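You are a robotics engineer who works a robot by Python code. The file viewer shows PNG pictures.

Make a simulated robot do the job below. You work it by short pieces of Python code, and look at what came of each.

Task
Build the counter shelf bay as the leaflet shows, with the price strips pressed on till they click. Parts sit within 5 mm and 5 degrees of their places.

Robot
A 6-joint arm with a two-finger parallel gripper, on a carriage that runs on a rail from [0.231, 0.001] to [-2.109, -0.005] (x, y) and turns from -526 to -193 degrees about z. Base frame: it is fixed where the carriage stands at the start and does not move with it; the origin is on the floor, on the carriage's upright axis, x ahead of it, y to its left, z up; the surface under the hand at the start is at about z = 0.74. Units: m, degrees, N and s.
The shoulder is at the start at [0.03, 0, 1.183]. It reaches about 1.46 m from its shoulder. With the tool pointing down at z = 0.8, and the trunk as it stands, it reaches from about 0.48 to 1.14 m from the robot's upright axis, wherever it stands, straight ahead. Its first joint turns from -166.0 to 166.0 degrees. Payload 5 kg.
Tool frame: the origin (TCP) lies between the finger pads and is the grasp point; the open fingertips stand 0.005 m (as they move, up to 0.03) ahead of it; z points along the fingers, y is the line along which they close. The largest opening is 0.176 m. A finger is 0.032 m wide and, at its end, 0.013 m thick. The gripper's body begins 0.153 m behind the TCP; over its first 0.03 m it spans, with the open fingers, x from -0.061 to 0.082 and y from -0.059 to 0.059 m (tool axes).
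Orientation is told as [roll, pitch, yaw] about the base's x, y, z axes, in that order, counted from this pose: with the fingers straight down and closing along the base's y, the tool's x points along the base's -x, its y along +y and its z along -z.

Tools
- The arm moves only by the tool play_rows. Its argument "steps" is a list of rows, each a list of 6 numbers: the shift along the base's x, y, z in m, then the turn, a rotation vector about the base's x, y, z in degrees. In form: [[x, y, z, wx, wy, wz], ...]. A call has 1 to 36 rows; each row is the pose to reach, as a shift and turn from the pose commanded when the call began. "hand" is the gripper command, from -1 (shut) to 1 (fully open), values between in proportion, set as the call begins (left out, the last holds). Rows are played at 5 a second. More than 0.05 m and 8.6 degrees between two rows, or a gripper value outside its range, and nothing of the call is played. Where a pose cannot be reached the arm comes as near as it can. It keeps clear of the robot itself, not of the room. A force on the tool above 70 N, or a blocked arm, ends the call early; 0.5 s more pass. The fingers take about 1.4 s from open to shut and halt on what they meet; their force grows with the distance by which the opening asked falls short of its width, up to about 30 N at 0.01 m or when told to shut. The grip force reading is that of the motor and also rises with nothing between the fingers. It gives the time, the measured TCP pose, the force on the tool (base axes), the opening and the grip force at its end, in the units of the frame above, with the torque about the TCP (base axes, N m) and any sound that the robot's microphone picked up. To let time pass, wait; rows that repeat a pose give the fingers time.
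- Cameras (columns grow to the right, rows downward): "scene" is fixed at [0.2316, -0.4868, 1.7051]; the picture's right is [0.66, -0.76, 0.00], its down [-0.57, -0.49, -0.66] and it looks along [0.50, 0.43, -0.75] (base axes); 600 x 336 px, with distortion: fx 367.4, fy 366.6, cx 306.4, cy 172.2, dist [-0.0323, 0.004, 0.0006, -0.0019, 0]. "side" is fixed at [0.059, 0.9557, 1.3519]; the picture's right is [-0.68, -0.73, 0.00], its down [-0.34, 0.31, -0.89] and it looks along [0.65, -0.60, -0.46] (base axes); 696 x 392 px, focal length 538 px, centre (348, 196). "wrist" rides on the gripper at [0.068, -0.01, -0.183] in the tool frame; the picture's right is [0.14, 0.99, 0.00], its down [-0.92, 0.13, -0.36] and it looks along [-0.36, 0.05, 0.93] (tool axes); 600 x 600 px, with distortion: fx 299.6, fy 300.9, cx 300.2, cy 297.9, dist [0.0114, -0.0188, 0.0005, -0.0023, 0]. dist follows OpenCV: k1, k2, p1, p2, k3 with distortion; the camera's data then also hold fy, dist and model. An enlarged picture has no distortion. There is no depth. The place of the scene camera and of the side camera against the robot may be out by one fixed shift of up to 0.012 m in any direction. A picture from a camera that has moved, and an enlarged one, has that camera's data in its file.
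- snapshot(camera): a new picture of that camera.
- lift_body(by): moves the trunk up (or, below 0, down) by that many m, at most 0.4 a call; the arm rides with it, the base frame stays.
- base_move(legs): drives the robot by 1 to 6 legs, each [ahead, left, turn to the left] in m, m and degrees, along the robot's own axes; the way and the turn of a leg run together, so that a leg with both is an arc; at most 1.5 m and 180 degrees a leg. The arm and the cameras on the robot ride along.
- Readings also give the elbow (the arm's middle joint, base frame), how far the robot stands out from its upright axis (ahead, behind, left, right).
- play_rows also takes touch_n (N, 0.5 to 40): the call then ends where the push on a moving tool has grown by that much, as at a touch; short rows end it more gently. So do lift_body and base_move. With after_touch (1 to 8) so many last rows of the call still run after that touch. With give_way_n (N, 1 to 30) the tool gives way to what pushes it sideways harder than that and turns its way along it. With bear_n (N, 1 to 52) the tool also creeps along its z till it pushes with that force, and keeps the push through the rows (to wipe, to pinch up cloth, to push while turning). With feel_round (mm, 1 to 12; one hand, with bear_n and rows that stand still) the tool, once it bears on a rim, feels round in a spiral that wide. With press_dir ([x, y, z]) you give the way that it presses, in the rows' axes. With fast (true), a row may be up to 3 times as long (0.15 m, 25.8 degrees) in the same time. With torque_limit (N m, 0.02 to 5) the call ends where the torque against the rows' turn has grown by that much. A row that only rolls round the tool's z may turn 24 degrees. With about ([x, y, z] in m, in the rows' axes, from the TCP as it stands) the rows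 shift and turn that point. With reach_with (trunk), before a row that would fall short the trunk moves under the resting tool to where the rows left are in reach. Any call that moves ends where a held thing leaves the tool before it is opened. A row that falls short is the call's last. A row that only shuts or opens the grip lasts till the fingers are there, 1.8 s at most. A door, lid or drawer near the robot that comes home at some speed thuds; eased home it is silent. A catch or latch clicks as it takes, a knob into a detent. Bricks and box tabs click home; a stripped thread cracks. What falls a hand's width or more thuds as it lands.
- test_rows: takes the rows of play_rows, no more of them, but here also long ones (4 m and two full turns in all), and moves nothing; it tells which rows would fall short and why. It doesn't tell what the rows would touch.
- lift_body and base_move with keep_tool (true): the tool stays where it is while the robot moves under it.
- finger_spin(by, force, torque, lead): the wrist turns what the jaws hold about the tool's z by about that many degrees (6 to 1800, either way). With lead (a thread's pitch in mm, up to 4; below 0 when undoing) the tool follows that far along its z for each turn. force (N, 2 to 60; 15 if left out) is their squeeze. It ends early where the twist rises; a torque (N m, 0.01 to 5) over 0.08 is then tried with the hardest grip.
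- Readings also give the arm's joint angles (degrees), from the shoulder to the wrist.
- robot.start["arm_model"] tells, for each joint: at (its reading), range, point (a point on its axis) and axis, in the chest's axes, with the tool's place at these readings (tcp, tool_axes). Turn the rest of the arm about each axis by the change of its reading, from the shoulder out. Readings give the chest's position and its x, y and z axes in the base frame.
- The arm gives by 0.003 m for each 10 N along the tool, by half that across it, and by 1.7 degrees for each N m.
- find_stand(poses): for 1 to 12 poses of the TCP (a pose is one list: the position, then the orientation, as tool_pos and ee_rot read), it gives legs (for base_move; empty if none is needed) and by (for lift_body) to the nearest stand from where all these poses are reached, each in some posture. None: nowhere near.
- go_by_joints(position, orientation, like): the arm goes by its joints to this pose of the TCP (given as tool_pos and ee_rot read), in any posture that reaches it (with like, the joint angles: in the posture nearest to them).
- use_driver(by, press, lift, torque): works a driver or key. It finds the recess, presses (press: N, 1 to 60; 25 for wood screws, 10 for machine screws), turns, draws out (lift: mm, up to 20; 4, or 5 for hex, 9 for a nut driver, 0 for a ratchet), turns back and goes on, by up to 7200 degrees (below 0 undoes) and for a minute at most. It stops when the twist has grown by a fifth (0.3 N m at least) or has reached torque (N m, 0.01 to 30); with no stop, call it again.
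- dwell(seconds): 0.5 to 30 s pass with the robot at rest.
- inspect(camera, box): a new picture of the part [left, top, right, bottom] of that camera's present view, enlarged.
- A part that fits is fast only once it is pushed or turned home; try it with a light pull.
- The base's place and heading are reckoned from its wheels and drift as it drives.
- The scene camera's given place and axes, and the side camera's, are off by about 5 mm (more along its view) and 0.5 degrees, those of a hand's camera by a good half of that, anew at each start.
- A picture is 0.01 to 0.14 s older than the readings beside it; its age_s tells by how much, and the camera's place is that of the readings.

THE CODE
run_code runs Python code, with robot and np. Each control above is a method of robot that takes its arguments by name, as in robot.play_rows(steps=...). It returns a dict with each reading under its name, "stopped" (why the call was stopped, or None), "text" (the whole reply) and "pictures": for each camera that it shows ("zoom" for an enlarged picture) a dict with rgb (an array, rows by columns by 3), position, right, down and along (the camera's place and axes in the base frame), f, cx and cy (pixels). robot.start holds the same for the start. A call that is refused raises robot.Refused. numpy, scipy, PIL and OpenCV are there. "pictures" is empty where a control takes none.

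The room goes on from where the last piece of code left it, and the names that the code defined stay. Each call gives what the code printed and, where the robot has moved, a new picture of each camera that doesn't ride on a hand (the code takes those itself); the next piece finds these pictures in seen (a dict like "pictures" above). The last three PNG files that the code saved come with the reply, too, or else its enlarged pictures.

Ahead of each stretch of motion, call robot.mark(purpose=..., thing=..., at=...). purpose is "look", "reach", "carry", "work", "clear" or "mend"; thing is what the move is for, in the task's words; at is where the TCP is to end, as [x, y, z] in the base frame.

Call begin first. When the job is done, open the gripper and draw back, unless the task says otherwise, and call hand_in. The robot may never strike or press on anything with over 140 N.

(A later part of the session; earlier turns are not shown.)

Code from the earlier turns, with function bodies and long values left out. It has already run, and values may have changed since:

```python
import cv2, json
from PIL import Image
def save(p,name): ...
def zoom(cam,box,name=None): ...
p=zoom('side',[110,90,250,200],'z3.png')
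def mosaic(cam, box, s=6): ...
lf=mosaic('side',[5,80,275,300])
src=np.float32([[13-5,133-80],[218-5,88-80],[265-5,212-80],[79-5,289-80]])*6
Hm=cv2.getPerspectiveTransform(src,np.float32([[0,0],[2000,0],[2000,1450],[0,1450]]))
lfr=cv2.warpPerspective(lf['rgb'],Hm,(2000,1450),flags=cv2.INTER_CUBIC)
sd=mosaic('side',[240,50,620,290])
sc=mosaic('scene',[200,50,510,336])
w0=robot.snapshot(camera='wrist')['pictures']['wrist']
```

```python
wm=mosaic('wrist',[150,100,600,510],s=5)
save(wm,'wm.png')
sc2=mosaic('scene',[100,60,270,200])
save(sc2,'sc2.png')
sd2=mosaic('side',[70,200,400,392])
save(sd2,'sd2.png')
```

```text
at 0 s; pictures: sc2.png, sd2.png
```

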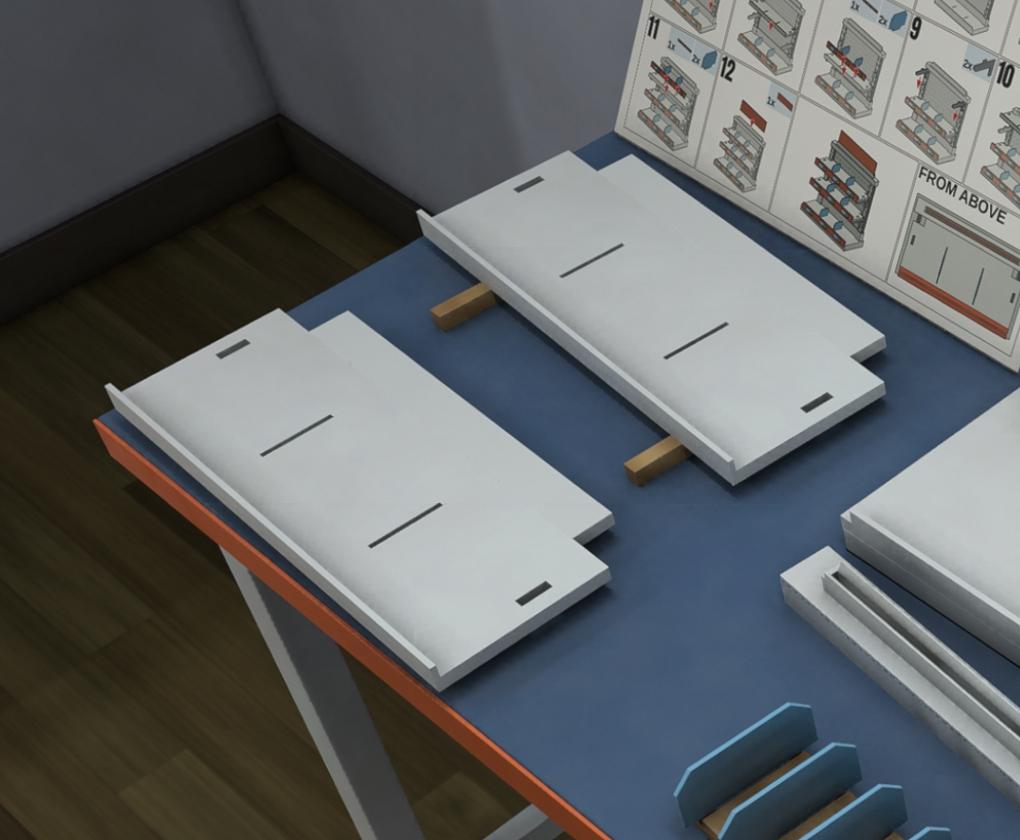

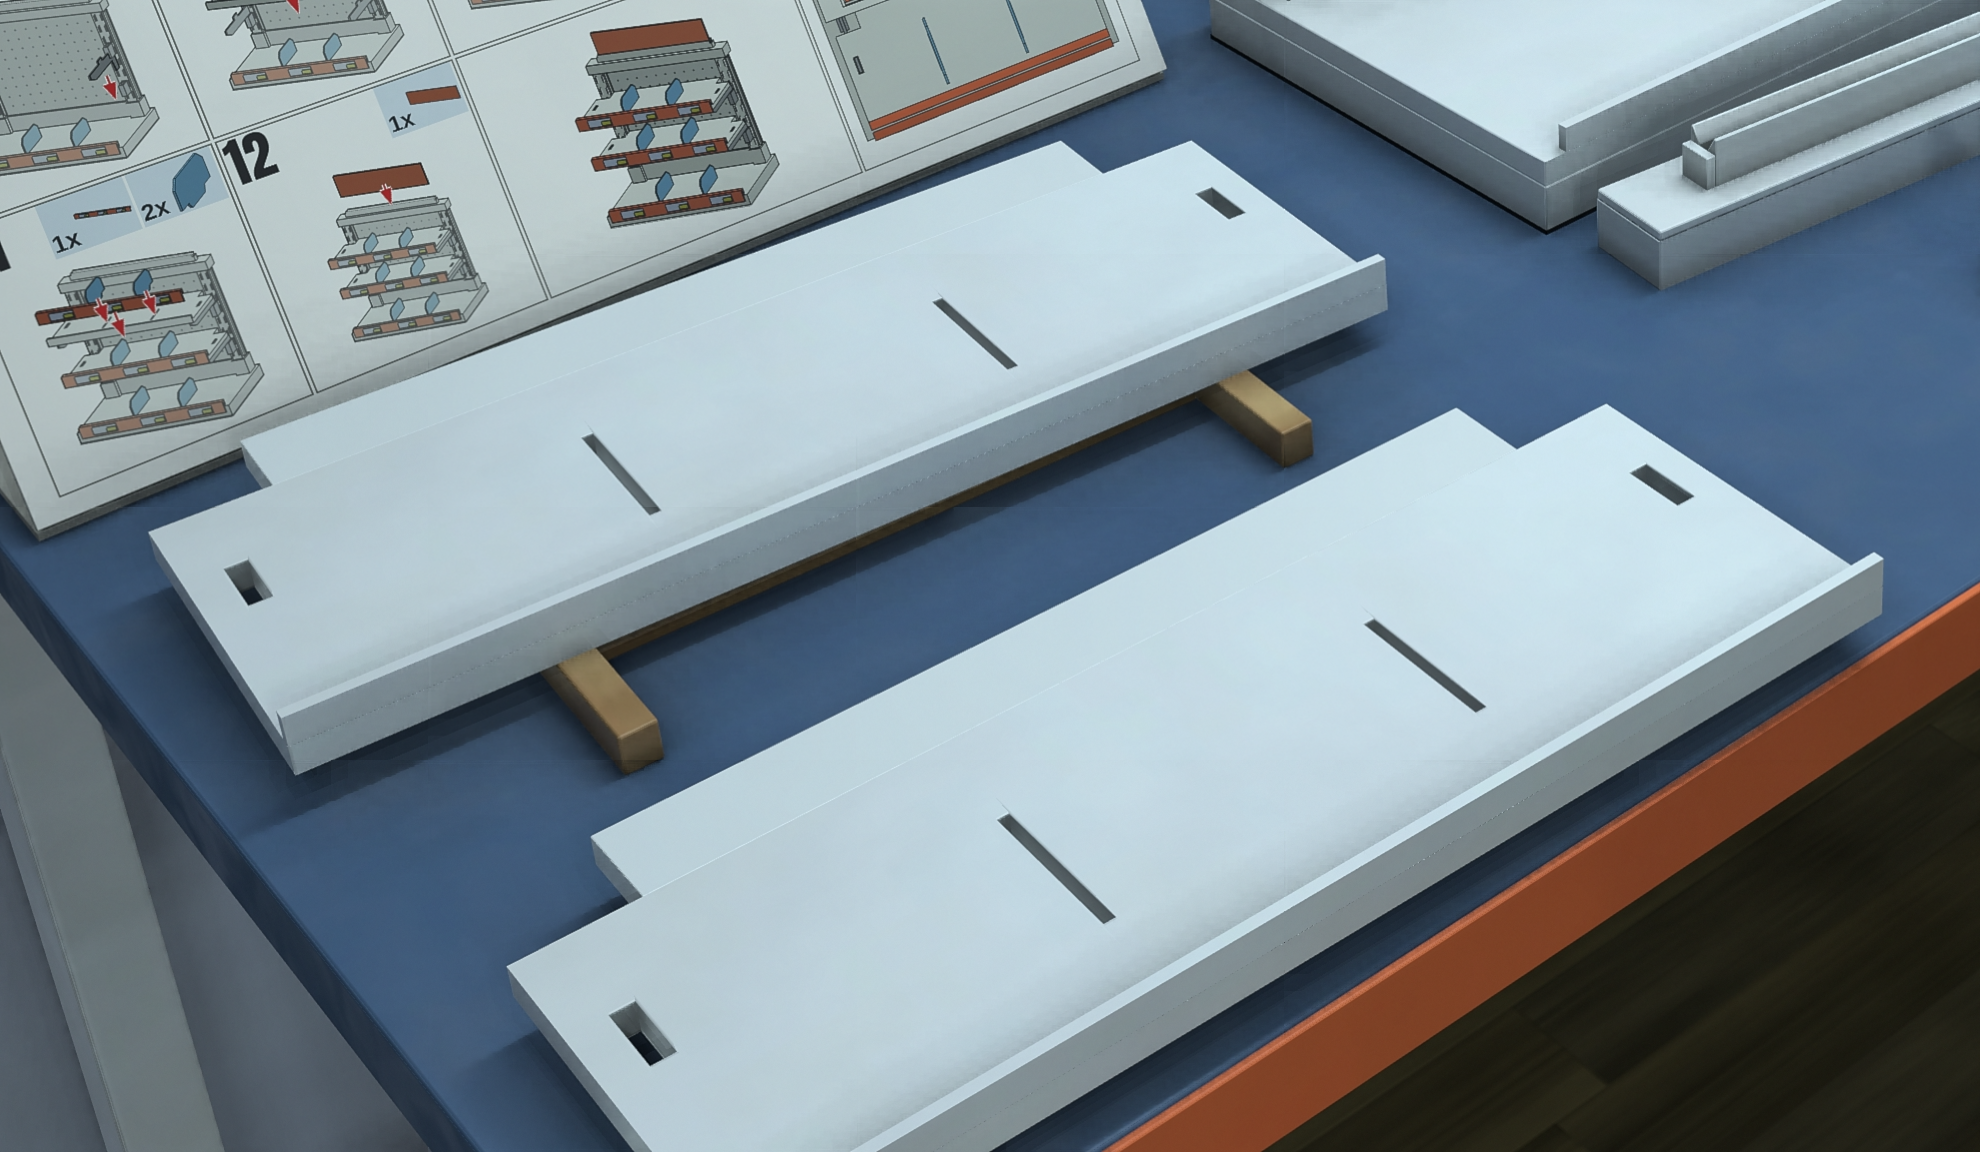

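View /workdir/runs/start0/wm.png

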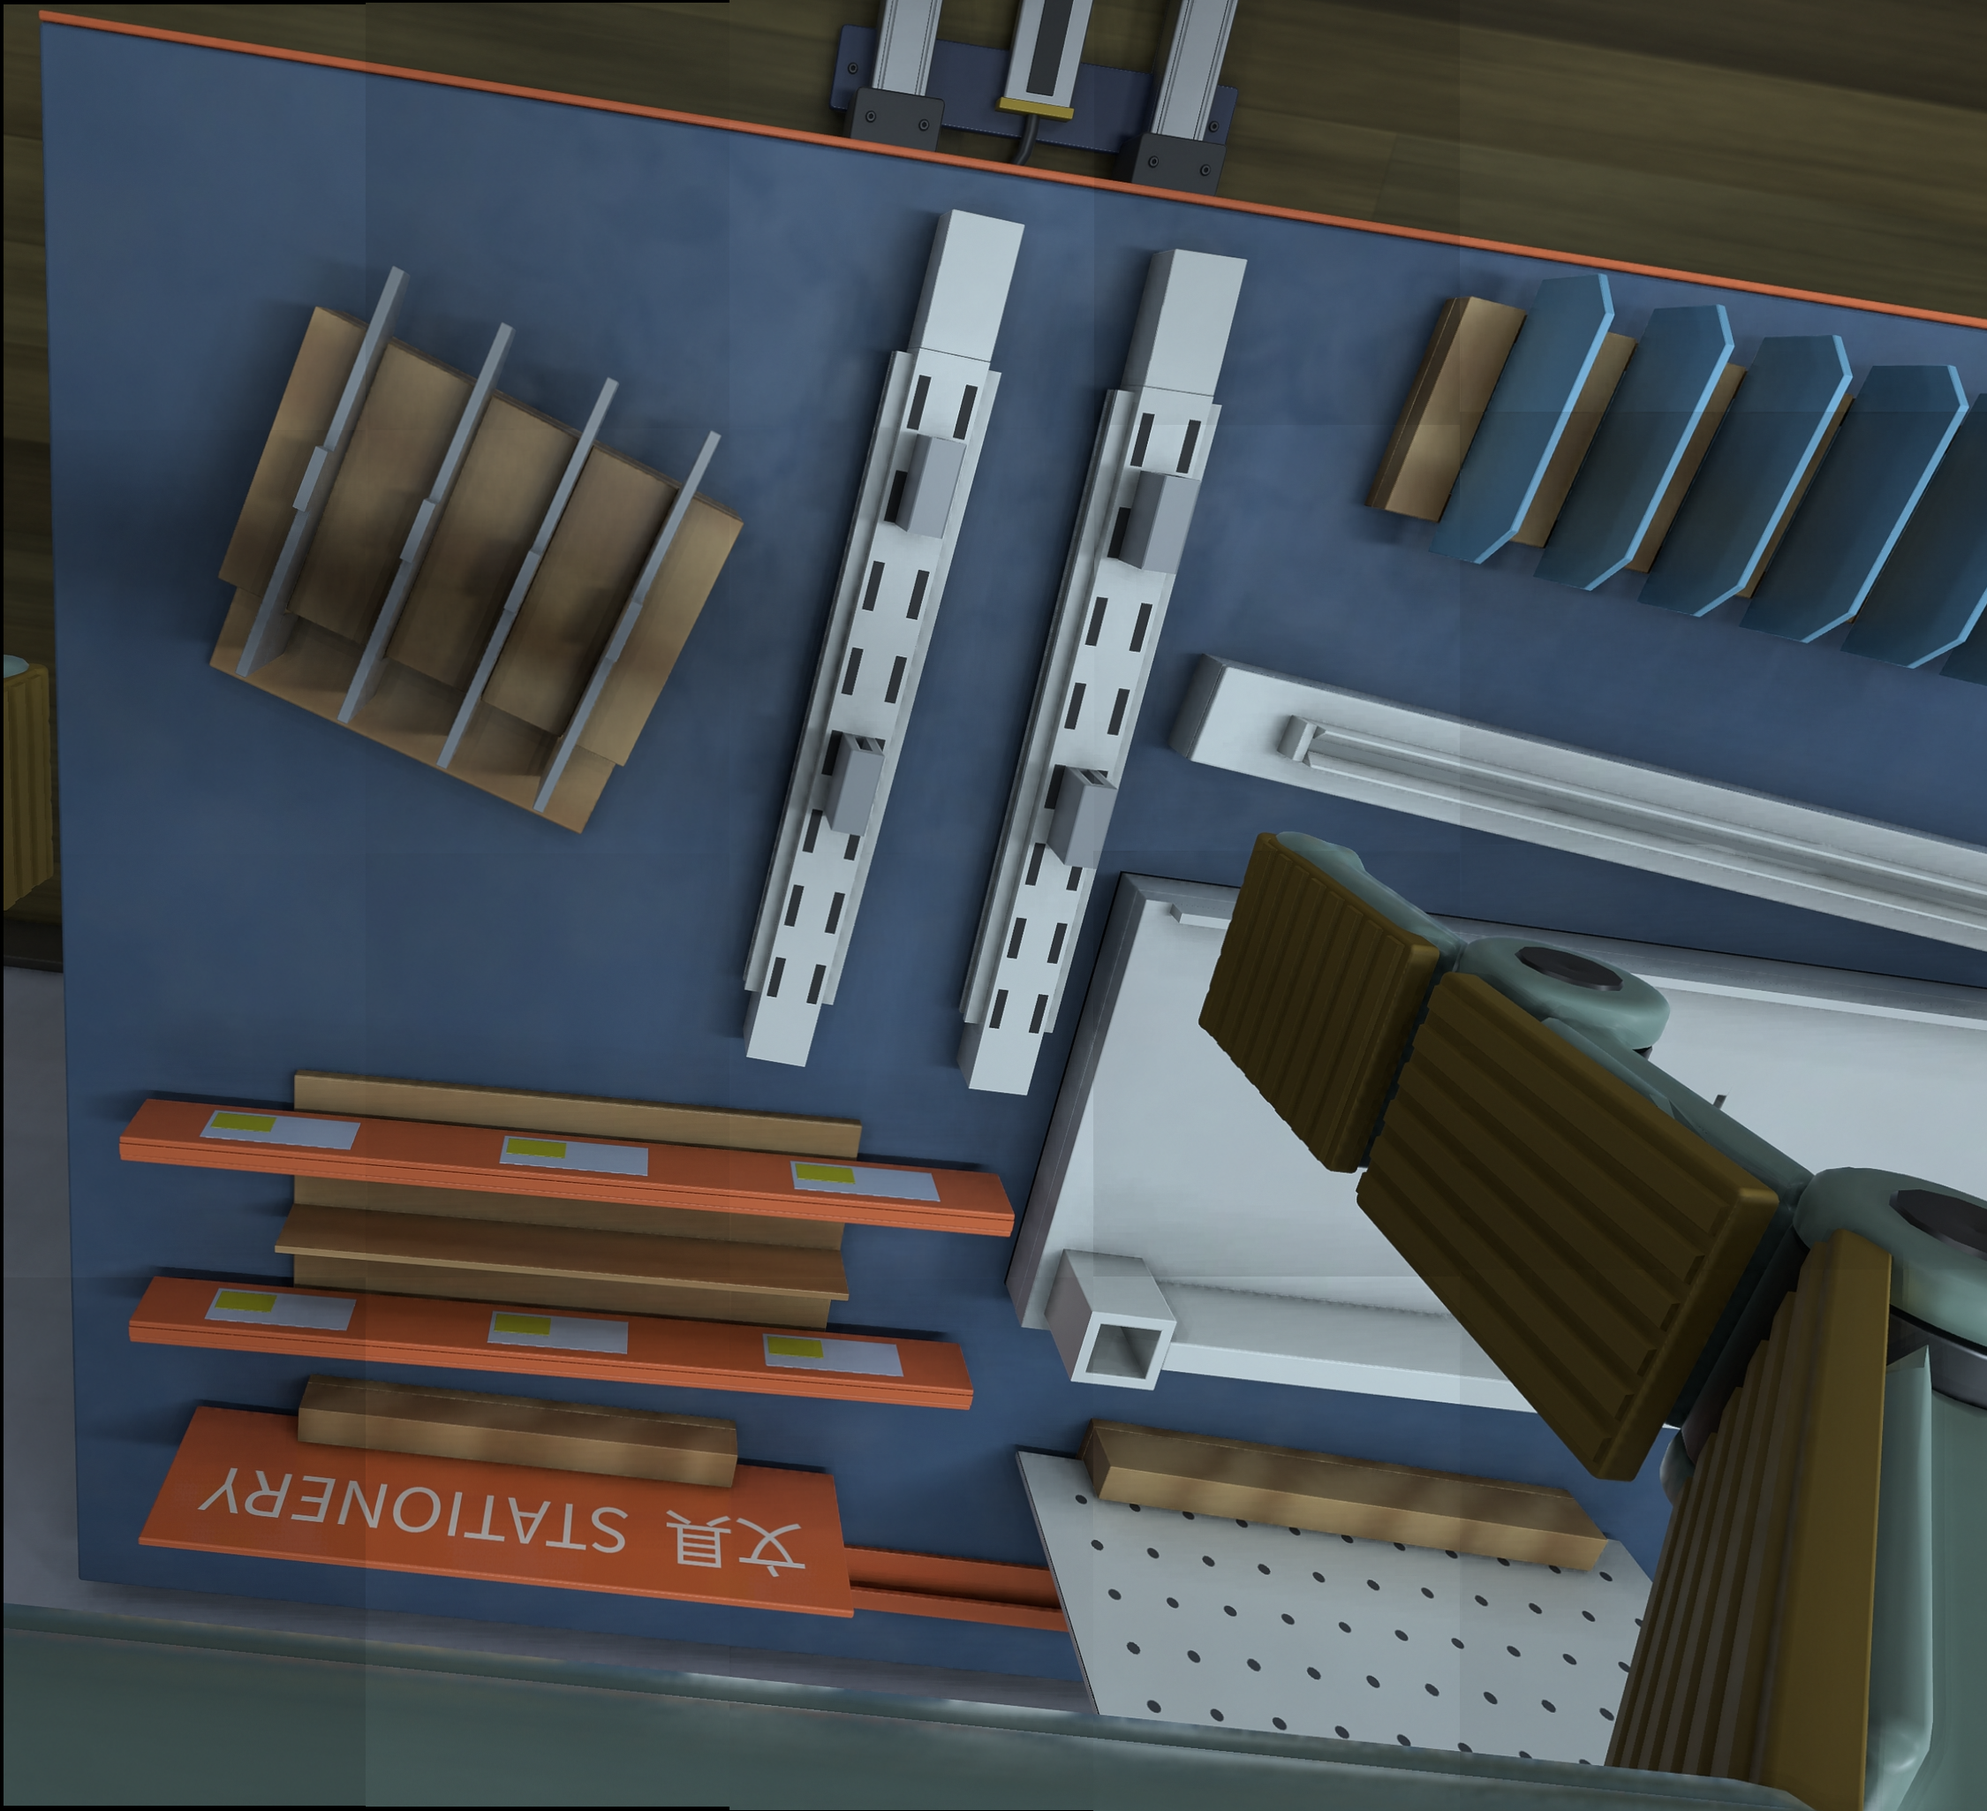

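```python
from scipy.spatial.transform import Rotation as Rot
from scipy.optimize import least_squares
np.set_printoptions(precision=4,suppress=True,linewidth=160)
def camR(c):
    R=np.array([c['right'],c['down'],c['along']],float)
    u,s,vt=np.linalg.svd(R); return u@vt
def proj(c,P):
    P=np.atleast_2d(P); q=(P-c['position'])@camR(c).T
    return np.stack([c['f']*q[:,0]/q[:,2]+c['cx'],c['f']*q[:,1]/q[:,2]+c['cy']],1)
def ray(c,uv):
    d=np.array([(uv[0]-c['cx'])/c['f'],(uv[1]-c['cy'])/c['f'],1])@camR(c); return d/np.linalg.norm(d)
def onz(c,uv,z):
    d=ray(c,uv); return c['position']+d*(z-c['position'][2])/d[2]
def onplane(c,uv,p0,n):
    d=ray(c,uv); return c['position']+d*((np.array(p0)-c['position'])@n)/(d@n)
def tri(obs):
    A=np.zeros((3,3));b=np.zeros(3)
    for c,uv in obs:
        d=ray(c,uv);M=np.eye(3)-np.outer(d,d);A+=M;b+=M@c['position']
    P=np.linalg.solve(A,b)
    return P,[float(np.linalg.norm(np.cross(P-c['position'],ray(c,uv))))*1000 for c,uv in obs]
def adj(c,x):
    R=Rot.from_rotvec(x[3:6]).as_matrix(); d=dict(c)
    d['position']=np.array(c['position'])+x[:3]
    M=camR(c)@R.T
    d['right'],d['down'],d['along']=M
    return d
kw=2250/2016
pts={
'RS_bl':dict(sc=(885,619),sd=(808,560),wm=(1171,1410)),
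'RS_br':dict(sc=(928,644),sd=(858,540),wm=(1087,1400)),
'RS_fr':dict(sc=(895,678),sd=(914,557),wm=(1110,1328)),
'RS_fl':dict(sc=(848,651),sd=(860,575),wm=(1192,1340)),
'LS_bl':dict(sc=(466,376),sd=(209,780)),
'LS_br':dict(sc=(504,398),sd=(279,755)),
'LS_fr':dict(sc=(471,426),sd=(333,780)),
'LS_fl':dict(sc=(429,403),sd=(264,807)),
'A_nl':dict(sc=(478,1215),sd=(1688,921),wm=(1265,263)),
'A_nr':dict(sc=(515,1244),sd=(1721,901),wm=(1194,252)),
'A_fl':dict(sc=(863,829),sd=(1067,680),wm=(1042,1110)),
'A_fr':dict(sc=(898,851),sd=(1100,663),wm=(982,1104)),
'B_nl':dict(sc=(593,1308),sd=(1788,861),wm=(1039,228)),
'B_nr':dict(sc=(630,1339),sd=(1821,843),wm=(968,212)),
'B_fl':dict(sc=(1001,917),sd=(1195,624),wm=(817,1081)),
'B_fr':dict(sc=(1036,940),sd=(1228,610),wm=(757,1071)),
'sign_tr':dict(sc=(1654,829),sd=(1155,291),wm=(141,1560)),
'sign_tl':dict(sd=(768,417),wm=(866,1634)),
'tab_fr':dict(sc=(1798,847),wm=(80,1602)),
'tab_nr':dict(sd=(2175,697),wm=(41,17)),
'pan_tl':dict(sc=(639,72),sd=(91,236)),
'cap_fl':dict(sc=(180,636),sd=(640,1132)),
'cap_bl':dict(sc=(229,606),sd=(578,1096)),
'cap_fr':dict(sc=(607,1005),sd=(1363,832),wm=(1245,677)),
'cap_br':dict(sc=(655,969),wm=(1209,771)),
'base_fl':dict(sc=(241,577),sd=(527,1061)),
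'base_fr':dict(sc=(726,905),sd=(1200,746),wm=(1163,912)),
'base_bl':dict(sd=(187,873)),
's1_l_top':dict(sc=(912,761),sd=(984,615),wm=(1029,1233)),
's1_r_top':dict(sc=(1528,1102),sd=(1424,425),wm=(121,1158)),
's2_r_top':dict(sc=(1602,985),sd=(1280,386),wm=(132,1342)),
'hole00':dict(sc=(665.5,122),sd=(148.5,283)),
'hole90':dict(sc=(936.5,265.5),sd=(547,190)),
}
cams={'sc':sc,'sd':sd,'wm':wm}
for k,v in pts.items():
    if 'wm' in v: v['wm']=(v['wm'][0]*kw,v['wm'][1]*kw)
names=[k for k in pts if len(pts[k])>1]
for k in names:
    P,e=tri([(cams[c],uv) for c,uv in pts[k].items()]); print(k,P,np.round(e,1))
```

```text
RS_bl [ 0.9989 -0.0147  0.808 ] [7.8 3.6 4.8]
RS_br [ 0.9986 -0.0472  0.8086] [8.4 4.1 5.8]
RS_fr [ 0.964  -0.0481  0.8094] [7.7 5.1 4.2]
RS_fl [ 0.965  -0.0149  0.809 ] [8.6 5.7 4.5]
LS_bl [0.993  0.3178 0.8088] [4.4 4.4]
LS_br [0.9929 0.2844 0.8089] [4.3 4.3]
LS_fr [0.9609 0.2823 0.8083] [4.7 4.7]
LS_fl [0.9588 0.3169 0.8091] [4.7 4.7]
A_nl [ 0.5865 -0.0827  0.761 ] [6.7 5.5 2.1]
A_nr [ 0.5867 -0.1065  0.7612] [6.5 5.3 1.9]
A_fl [ 0.8982 -0.0794  0.7621] [7.1 4.3 3.8]
A_fr [ 0.8987 -0.1036  0.7625] [7.7 5.  4.1]
B_nl [ 0.5866 -0.1568  0.7612] [6.8 5.5 2.1]
B_nr [ 0.5856 -0.1802  0.7618] [6.4 5.3 1.9]
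B_fl [ 0.8982 -0.1714  0.7622] [7.2 5.2 3.4]
B_fr [ 0.8972 -0.195   0.7629] [7.2 5.4 3.9]
sign_tr [ 1.1255 -0.4153  0.8198] [6.6 5.3 5.7]
sign_tl [ 1.1309 -0.1173  0.8189] [0.9 0.9]
tab_fr [ 1.2201 -0.4716  0.7621] [4.2 4.2]
tab_nr [ 0.5733 -0.4756  0.744 ] [2.5 2.5]
pan_tl [1.1113 0.2753 0.9886] [4.4 4.4]
cap_fl [0.7462 0.3191 0.7633] [4.7 4.7]
cap_bl [0.782  0.3166 0.7615] [3.6 3.6]
cap_fr [ 0.7166 -0.0505  0.7629] [6.2 4.3 2.8]
cap_br [ 0.7627 -0.0383  0.7266] [0.4 0.4]
base_fl [0.7999 0.3235 0.7697] [4.7 4.7]
base_fr [ 0.8056 -0.0574  0.7677] [7.7 5.  3.5]
s1_l_top [ 0.9455 -0.0772  0.7784] [8.5 5.7 4.3]
s1_r_top [ 0.9602 -0.4377  0.7806] [6.4 5.2 4.6]
s2_r_top [ 1.0509 -0.4345  0.7795] [6.5 5.5 4.6]
hole00 [1.1086 0.252  0.9656] [4.3 4.3]
hole90 [1.1009 0.0476 0.9658] [5. 5.]
at 0 s; pictures: none, as the robot has not moved
```

```python
bad={'cap_br','tab_fr','tab_nr'}
names=[k for k in pts if len(pts[k])>1 and k not in bad]
P0=np.array([tri([(cams[c],uv) for c,uv in pts[k].items()])[0] for k in names])
sig={'sc':[.007]*3+[np.radians(.4)]*3,'sd':[.007]*3+[np.radians(.4)]*3,'wm':[.002]*3+[np.radians(.2)]*3}
def res(x):
    cs={c:adj(cams[c],x[6*i:6*i+6]) for i,c in enumerate(cams)}
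    P=x[18:].reshape(-1,3); r=[]
    for i,k in enumerate(names):
        for c,uv in pts[k].items(): r+=list((proj(cs[c],P[i])[0]-uv)/1.2)
    for i,c in enumerate(cams): r+=list(x[6*i:6*i+6]/sig[c])
    I={k:i for i,k in enumerate(names)}
    for g in [[k for k in names if k[1:3]=='S_'],[k for k in names if k[:2] in('A_','B_')],['cap_fl','cap_bl','cap_fr'],['base_fl','base_fr'],['sign_tr','sign_tl']]:
        z=P[[I[k] for k in g],2]; r+=list((z-z.mean())/0.0003)
    return np.array(r)
s=least_squares(res,np.r_[np.zeros(18),P0.ravel()],loss='soft_l1',x_scale=0.001)
X=s.x; print(X[:18].reshape(3,6)*[1000,1000,1000,57.3,57.3,57.3])
cs={c:adj(cams[c],X[6*i:6*i+6]) for i,c in enumerate(cams)}
for k in pts:
    if len(pts[k])>1:
        P,e=tri([(cs[c],uv) for c,uv in pts[k].items()]); print(k,P,np.round(e,1))
```

```text
[[ 5.2752 -1.8241  7.0823  0.0131  0.2448 -0.3218]
 [ 0.9454 -0.9459  5.7897  0.2317  0.2119 -0.3173]
 [-0.43    0.222  -0.8351 -0.0755  0.3754  0.1313]]
RS_bl [ 0.9962 -0.0189  0.8086] [0.8 0.4 1.1]
RS_br [ 0.9959 -0.0513  0.8091] [1.2 0.  1.2]
RS_fr [ 0.9613 -0.0522  0.8101] [0.1 0.9 0.7]
RS_fl [ 0.9624 -0.0191  0.8098] [1.1 1.6 0.6]
LS_bl [0.9967 0.3113 0.8087] [0.1 0.1]
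LS_br [0.9963 0.2779 0.8088] [0.3 0.3]
LS_fr [0.9641 0.276  0.8084] [0. 0.]
LS_fl [0.9624 0.3106 0.8092] [0. 0.]
A_nl [ 0.5847 -0.0851  0.7624] [0.2 0.3 0.2]
A_nr [ 0.5848 -0.1088  0.7625] [0.2 0.1 0.2]
A_fl [ 0.8956 -0.083   0.7628] [0.2 0.3 0.2]
A_fr [ 0.896  -0.1071  0.7632] [0.4 0.4 0.2]
B_nl [ 0.5846 -0.159   0.7622] [0.4 0.2 0.2]
B_nr [ 0.5835 -0.1824  0.7627] [0.1 0.1 0.2]
B_fl [ 0.8955 -0.1747  0.7626] [0.5 0.3 0.5]
B_fr [ 0.8945 -0.1983  0.7631] [0.2 0.4 0.6]
sign_tr [ 1.1232 -0.4196  0.8179] [0.9 0.7 0.4]
sign_tl [ 1.1212 -0.1185  0.8188] [0.1 0.1]
tab_fr [ 1.2458 -0.4793  0.7376] [1.4 1.4]
tab_nr [ 0.5674 -0.4793  0.7398] [0. 0.]
pan_tl [1.1152 0.2671 0.9891] [0.2 0.2]
cap_fl [0.7489 0.3145 0.7639] [0.3 0.3]
cap_bl [0.7849 0.3118 0.762 ] [1.4 1.4]
cap_fr [ 0.7145 -0.0536  0.7643] [0.8 0.5 0.3]
cap_br [ 0.7499 -0.0561  0.7622] [0.3 0.3]
base_fl [0.8029 0.3185 0.7702] [0.2 0.2]
base_fr [ 0.8033 -0.0609  0.7689] [0.8 0.3 0.5]
s1_l_top [ 0.9428 -0.081   0.779 ] [1.2 1.3 0. ]
s1_r_top [ 0.958  -0.4417  0.7786] [0.7 0.9 0.4]
s2_r_top [ 1.0486 -0.4387  0.7774] [0.4 0.5 0.3]
hole00 [1.1123 0.2439 0.966 ] [0. 0.]
hole90 [1.1028 0.0394 0.9661] [0.2 0.2]
at 0 s; pictures: none, as the robot has not moved
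```

```python
def crop(c,box,k=4,grid=20,name=None,marks=None,segs=None,gamma=None):
    l,t,r,b=[int(v) for v in box]
    im=c['rgb'] if isinstance(c,dict) else c
    M=np.array([[k,0,-l*k+(k-1)/2],[0,k,-t*k+(k-1)/2]],float)
    o=cv2.warpAffine(im,M,(int((r-l)*k),int((b-t)*k)),flags=cv2.INTER_CUBIC)
    if gamma: o=(255*(o/255.)**gamma).astype(np.uint8)
    o=np.ascontiguousarray(o)
    T=lambda u,v:(int(round((u*k+M[0,2])*16)),int(round((v*k+M[1,2])*16)))
    if grid:
        for u in range((l//grid+1)*grid,r,grid):
            x=int(u*k+M[0,2]); cv2.line(o,(x,0),(x,8),(255,255,0),1); cv2.putText(o,str(u),(x-14,20),0,0.38,(255,255,0),1)
        for v in range((t//grid+1)*grid,b,grid):
            y=int(v*k+M[1,2]); cv2.line(o,(0,y),(8,y),(255,255,0),1); cv2.putText(o,str(v),(10,y+4),0,0.38,(255,255,0),1)
    if marks is not None:
        for m in marks: cv2.circle(o,T(*m[:2]),24,(255,0,255),-1,cv2.LINE_AA,4)
    if segs is not None:
        for a,b_ in segs: cv2.line(o,T(*a),T(*b_),(255,0,0),1,cv2.LINE_AA,4)
    if name: save(o,name)
    return o
def tile(ims,n,name):
    h=max(i.shape[0] for i in ims);w=max(i.shape[1] for i in ims)
    rows=(len(ims)+n-1)//n
    o=np.zeros((rows*(h+4),n*(w+4),3),np.uint8)
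    for j,i in enumerate(ims): o[(j//n)*(h+4):(j//n)*(h+4)+i.shape[0],(j%n)*(w+4):(j%n)*(w+4)+i.shape[1]]=i
    save(o,name)
tile([crop(sd,[1460,700,1740,980],3),crop(sd,[930,560,1210,840],3),crop(sc,[470,1040,750,1320],3),crop(wm,[1140,780,1420,1060],3)],2,'a.png')
tile([crop(sd,[560,980,840,1200],3),crop(sd,[1480,500,1960,780],1.75),crop(sd,[660,440,940,660],3),crop(wm,[1160,1390,1440,1610],3)],2,'b.png')
tile([crop(lfr,[270,570,410,660],5,0),crop(lfr,[1040,570,1180,660],5,0),crop(lfr,[1390,1070,1600,1370],2.5,0),crop(lfr,[1080,1060,1280,1390],2.5,0)],2,'c.png')
```

```text
at 0 s; pictures: a.png, b.png, c.png
```

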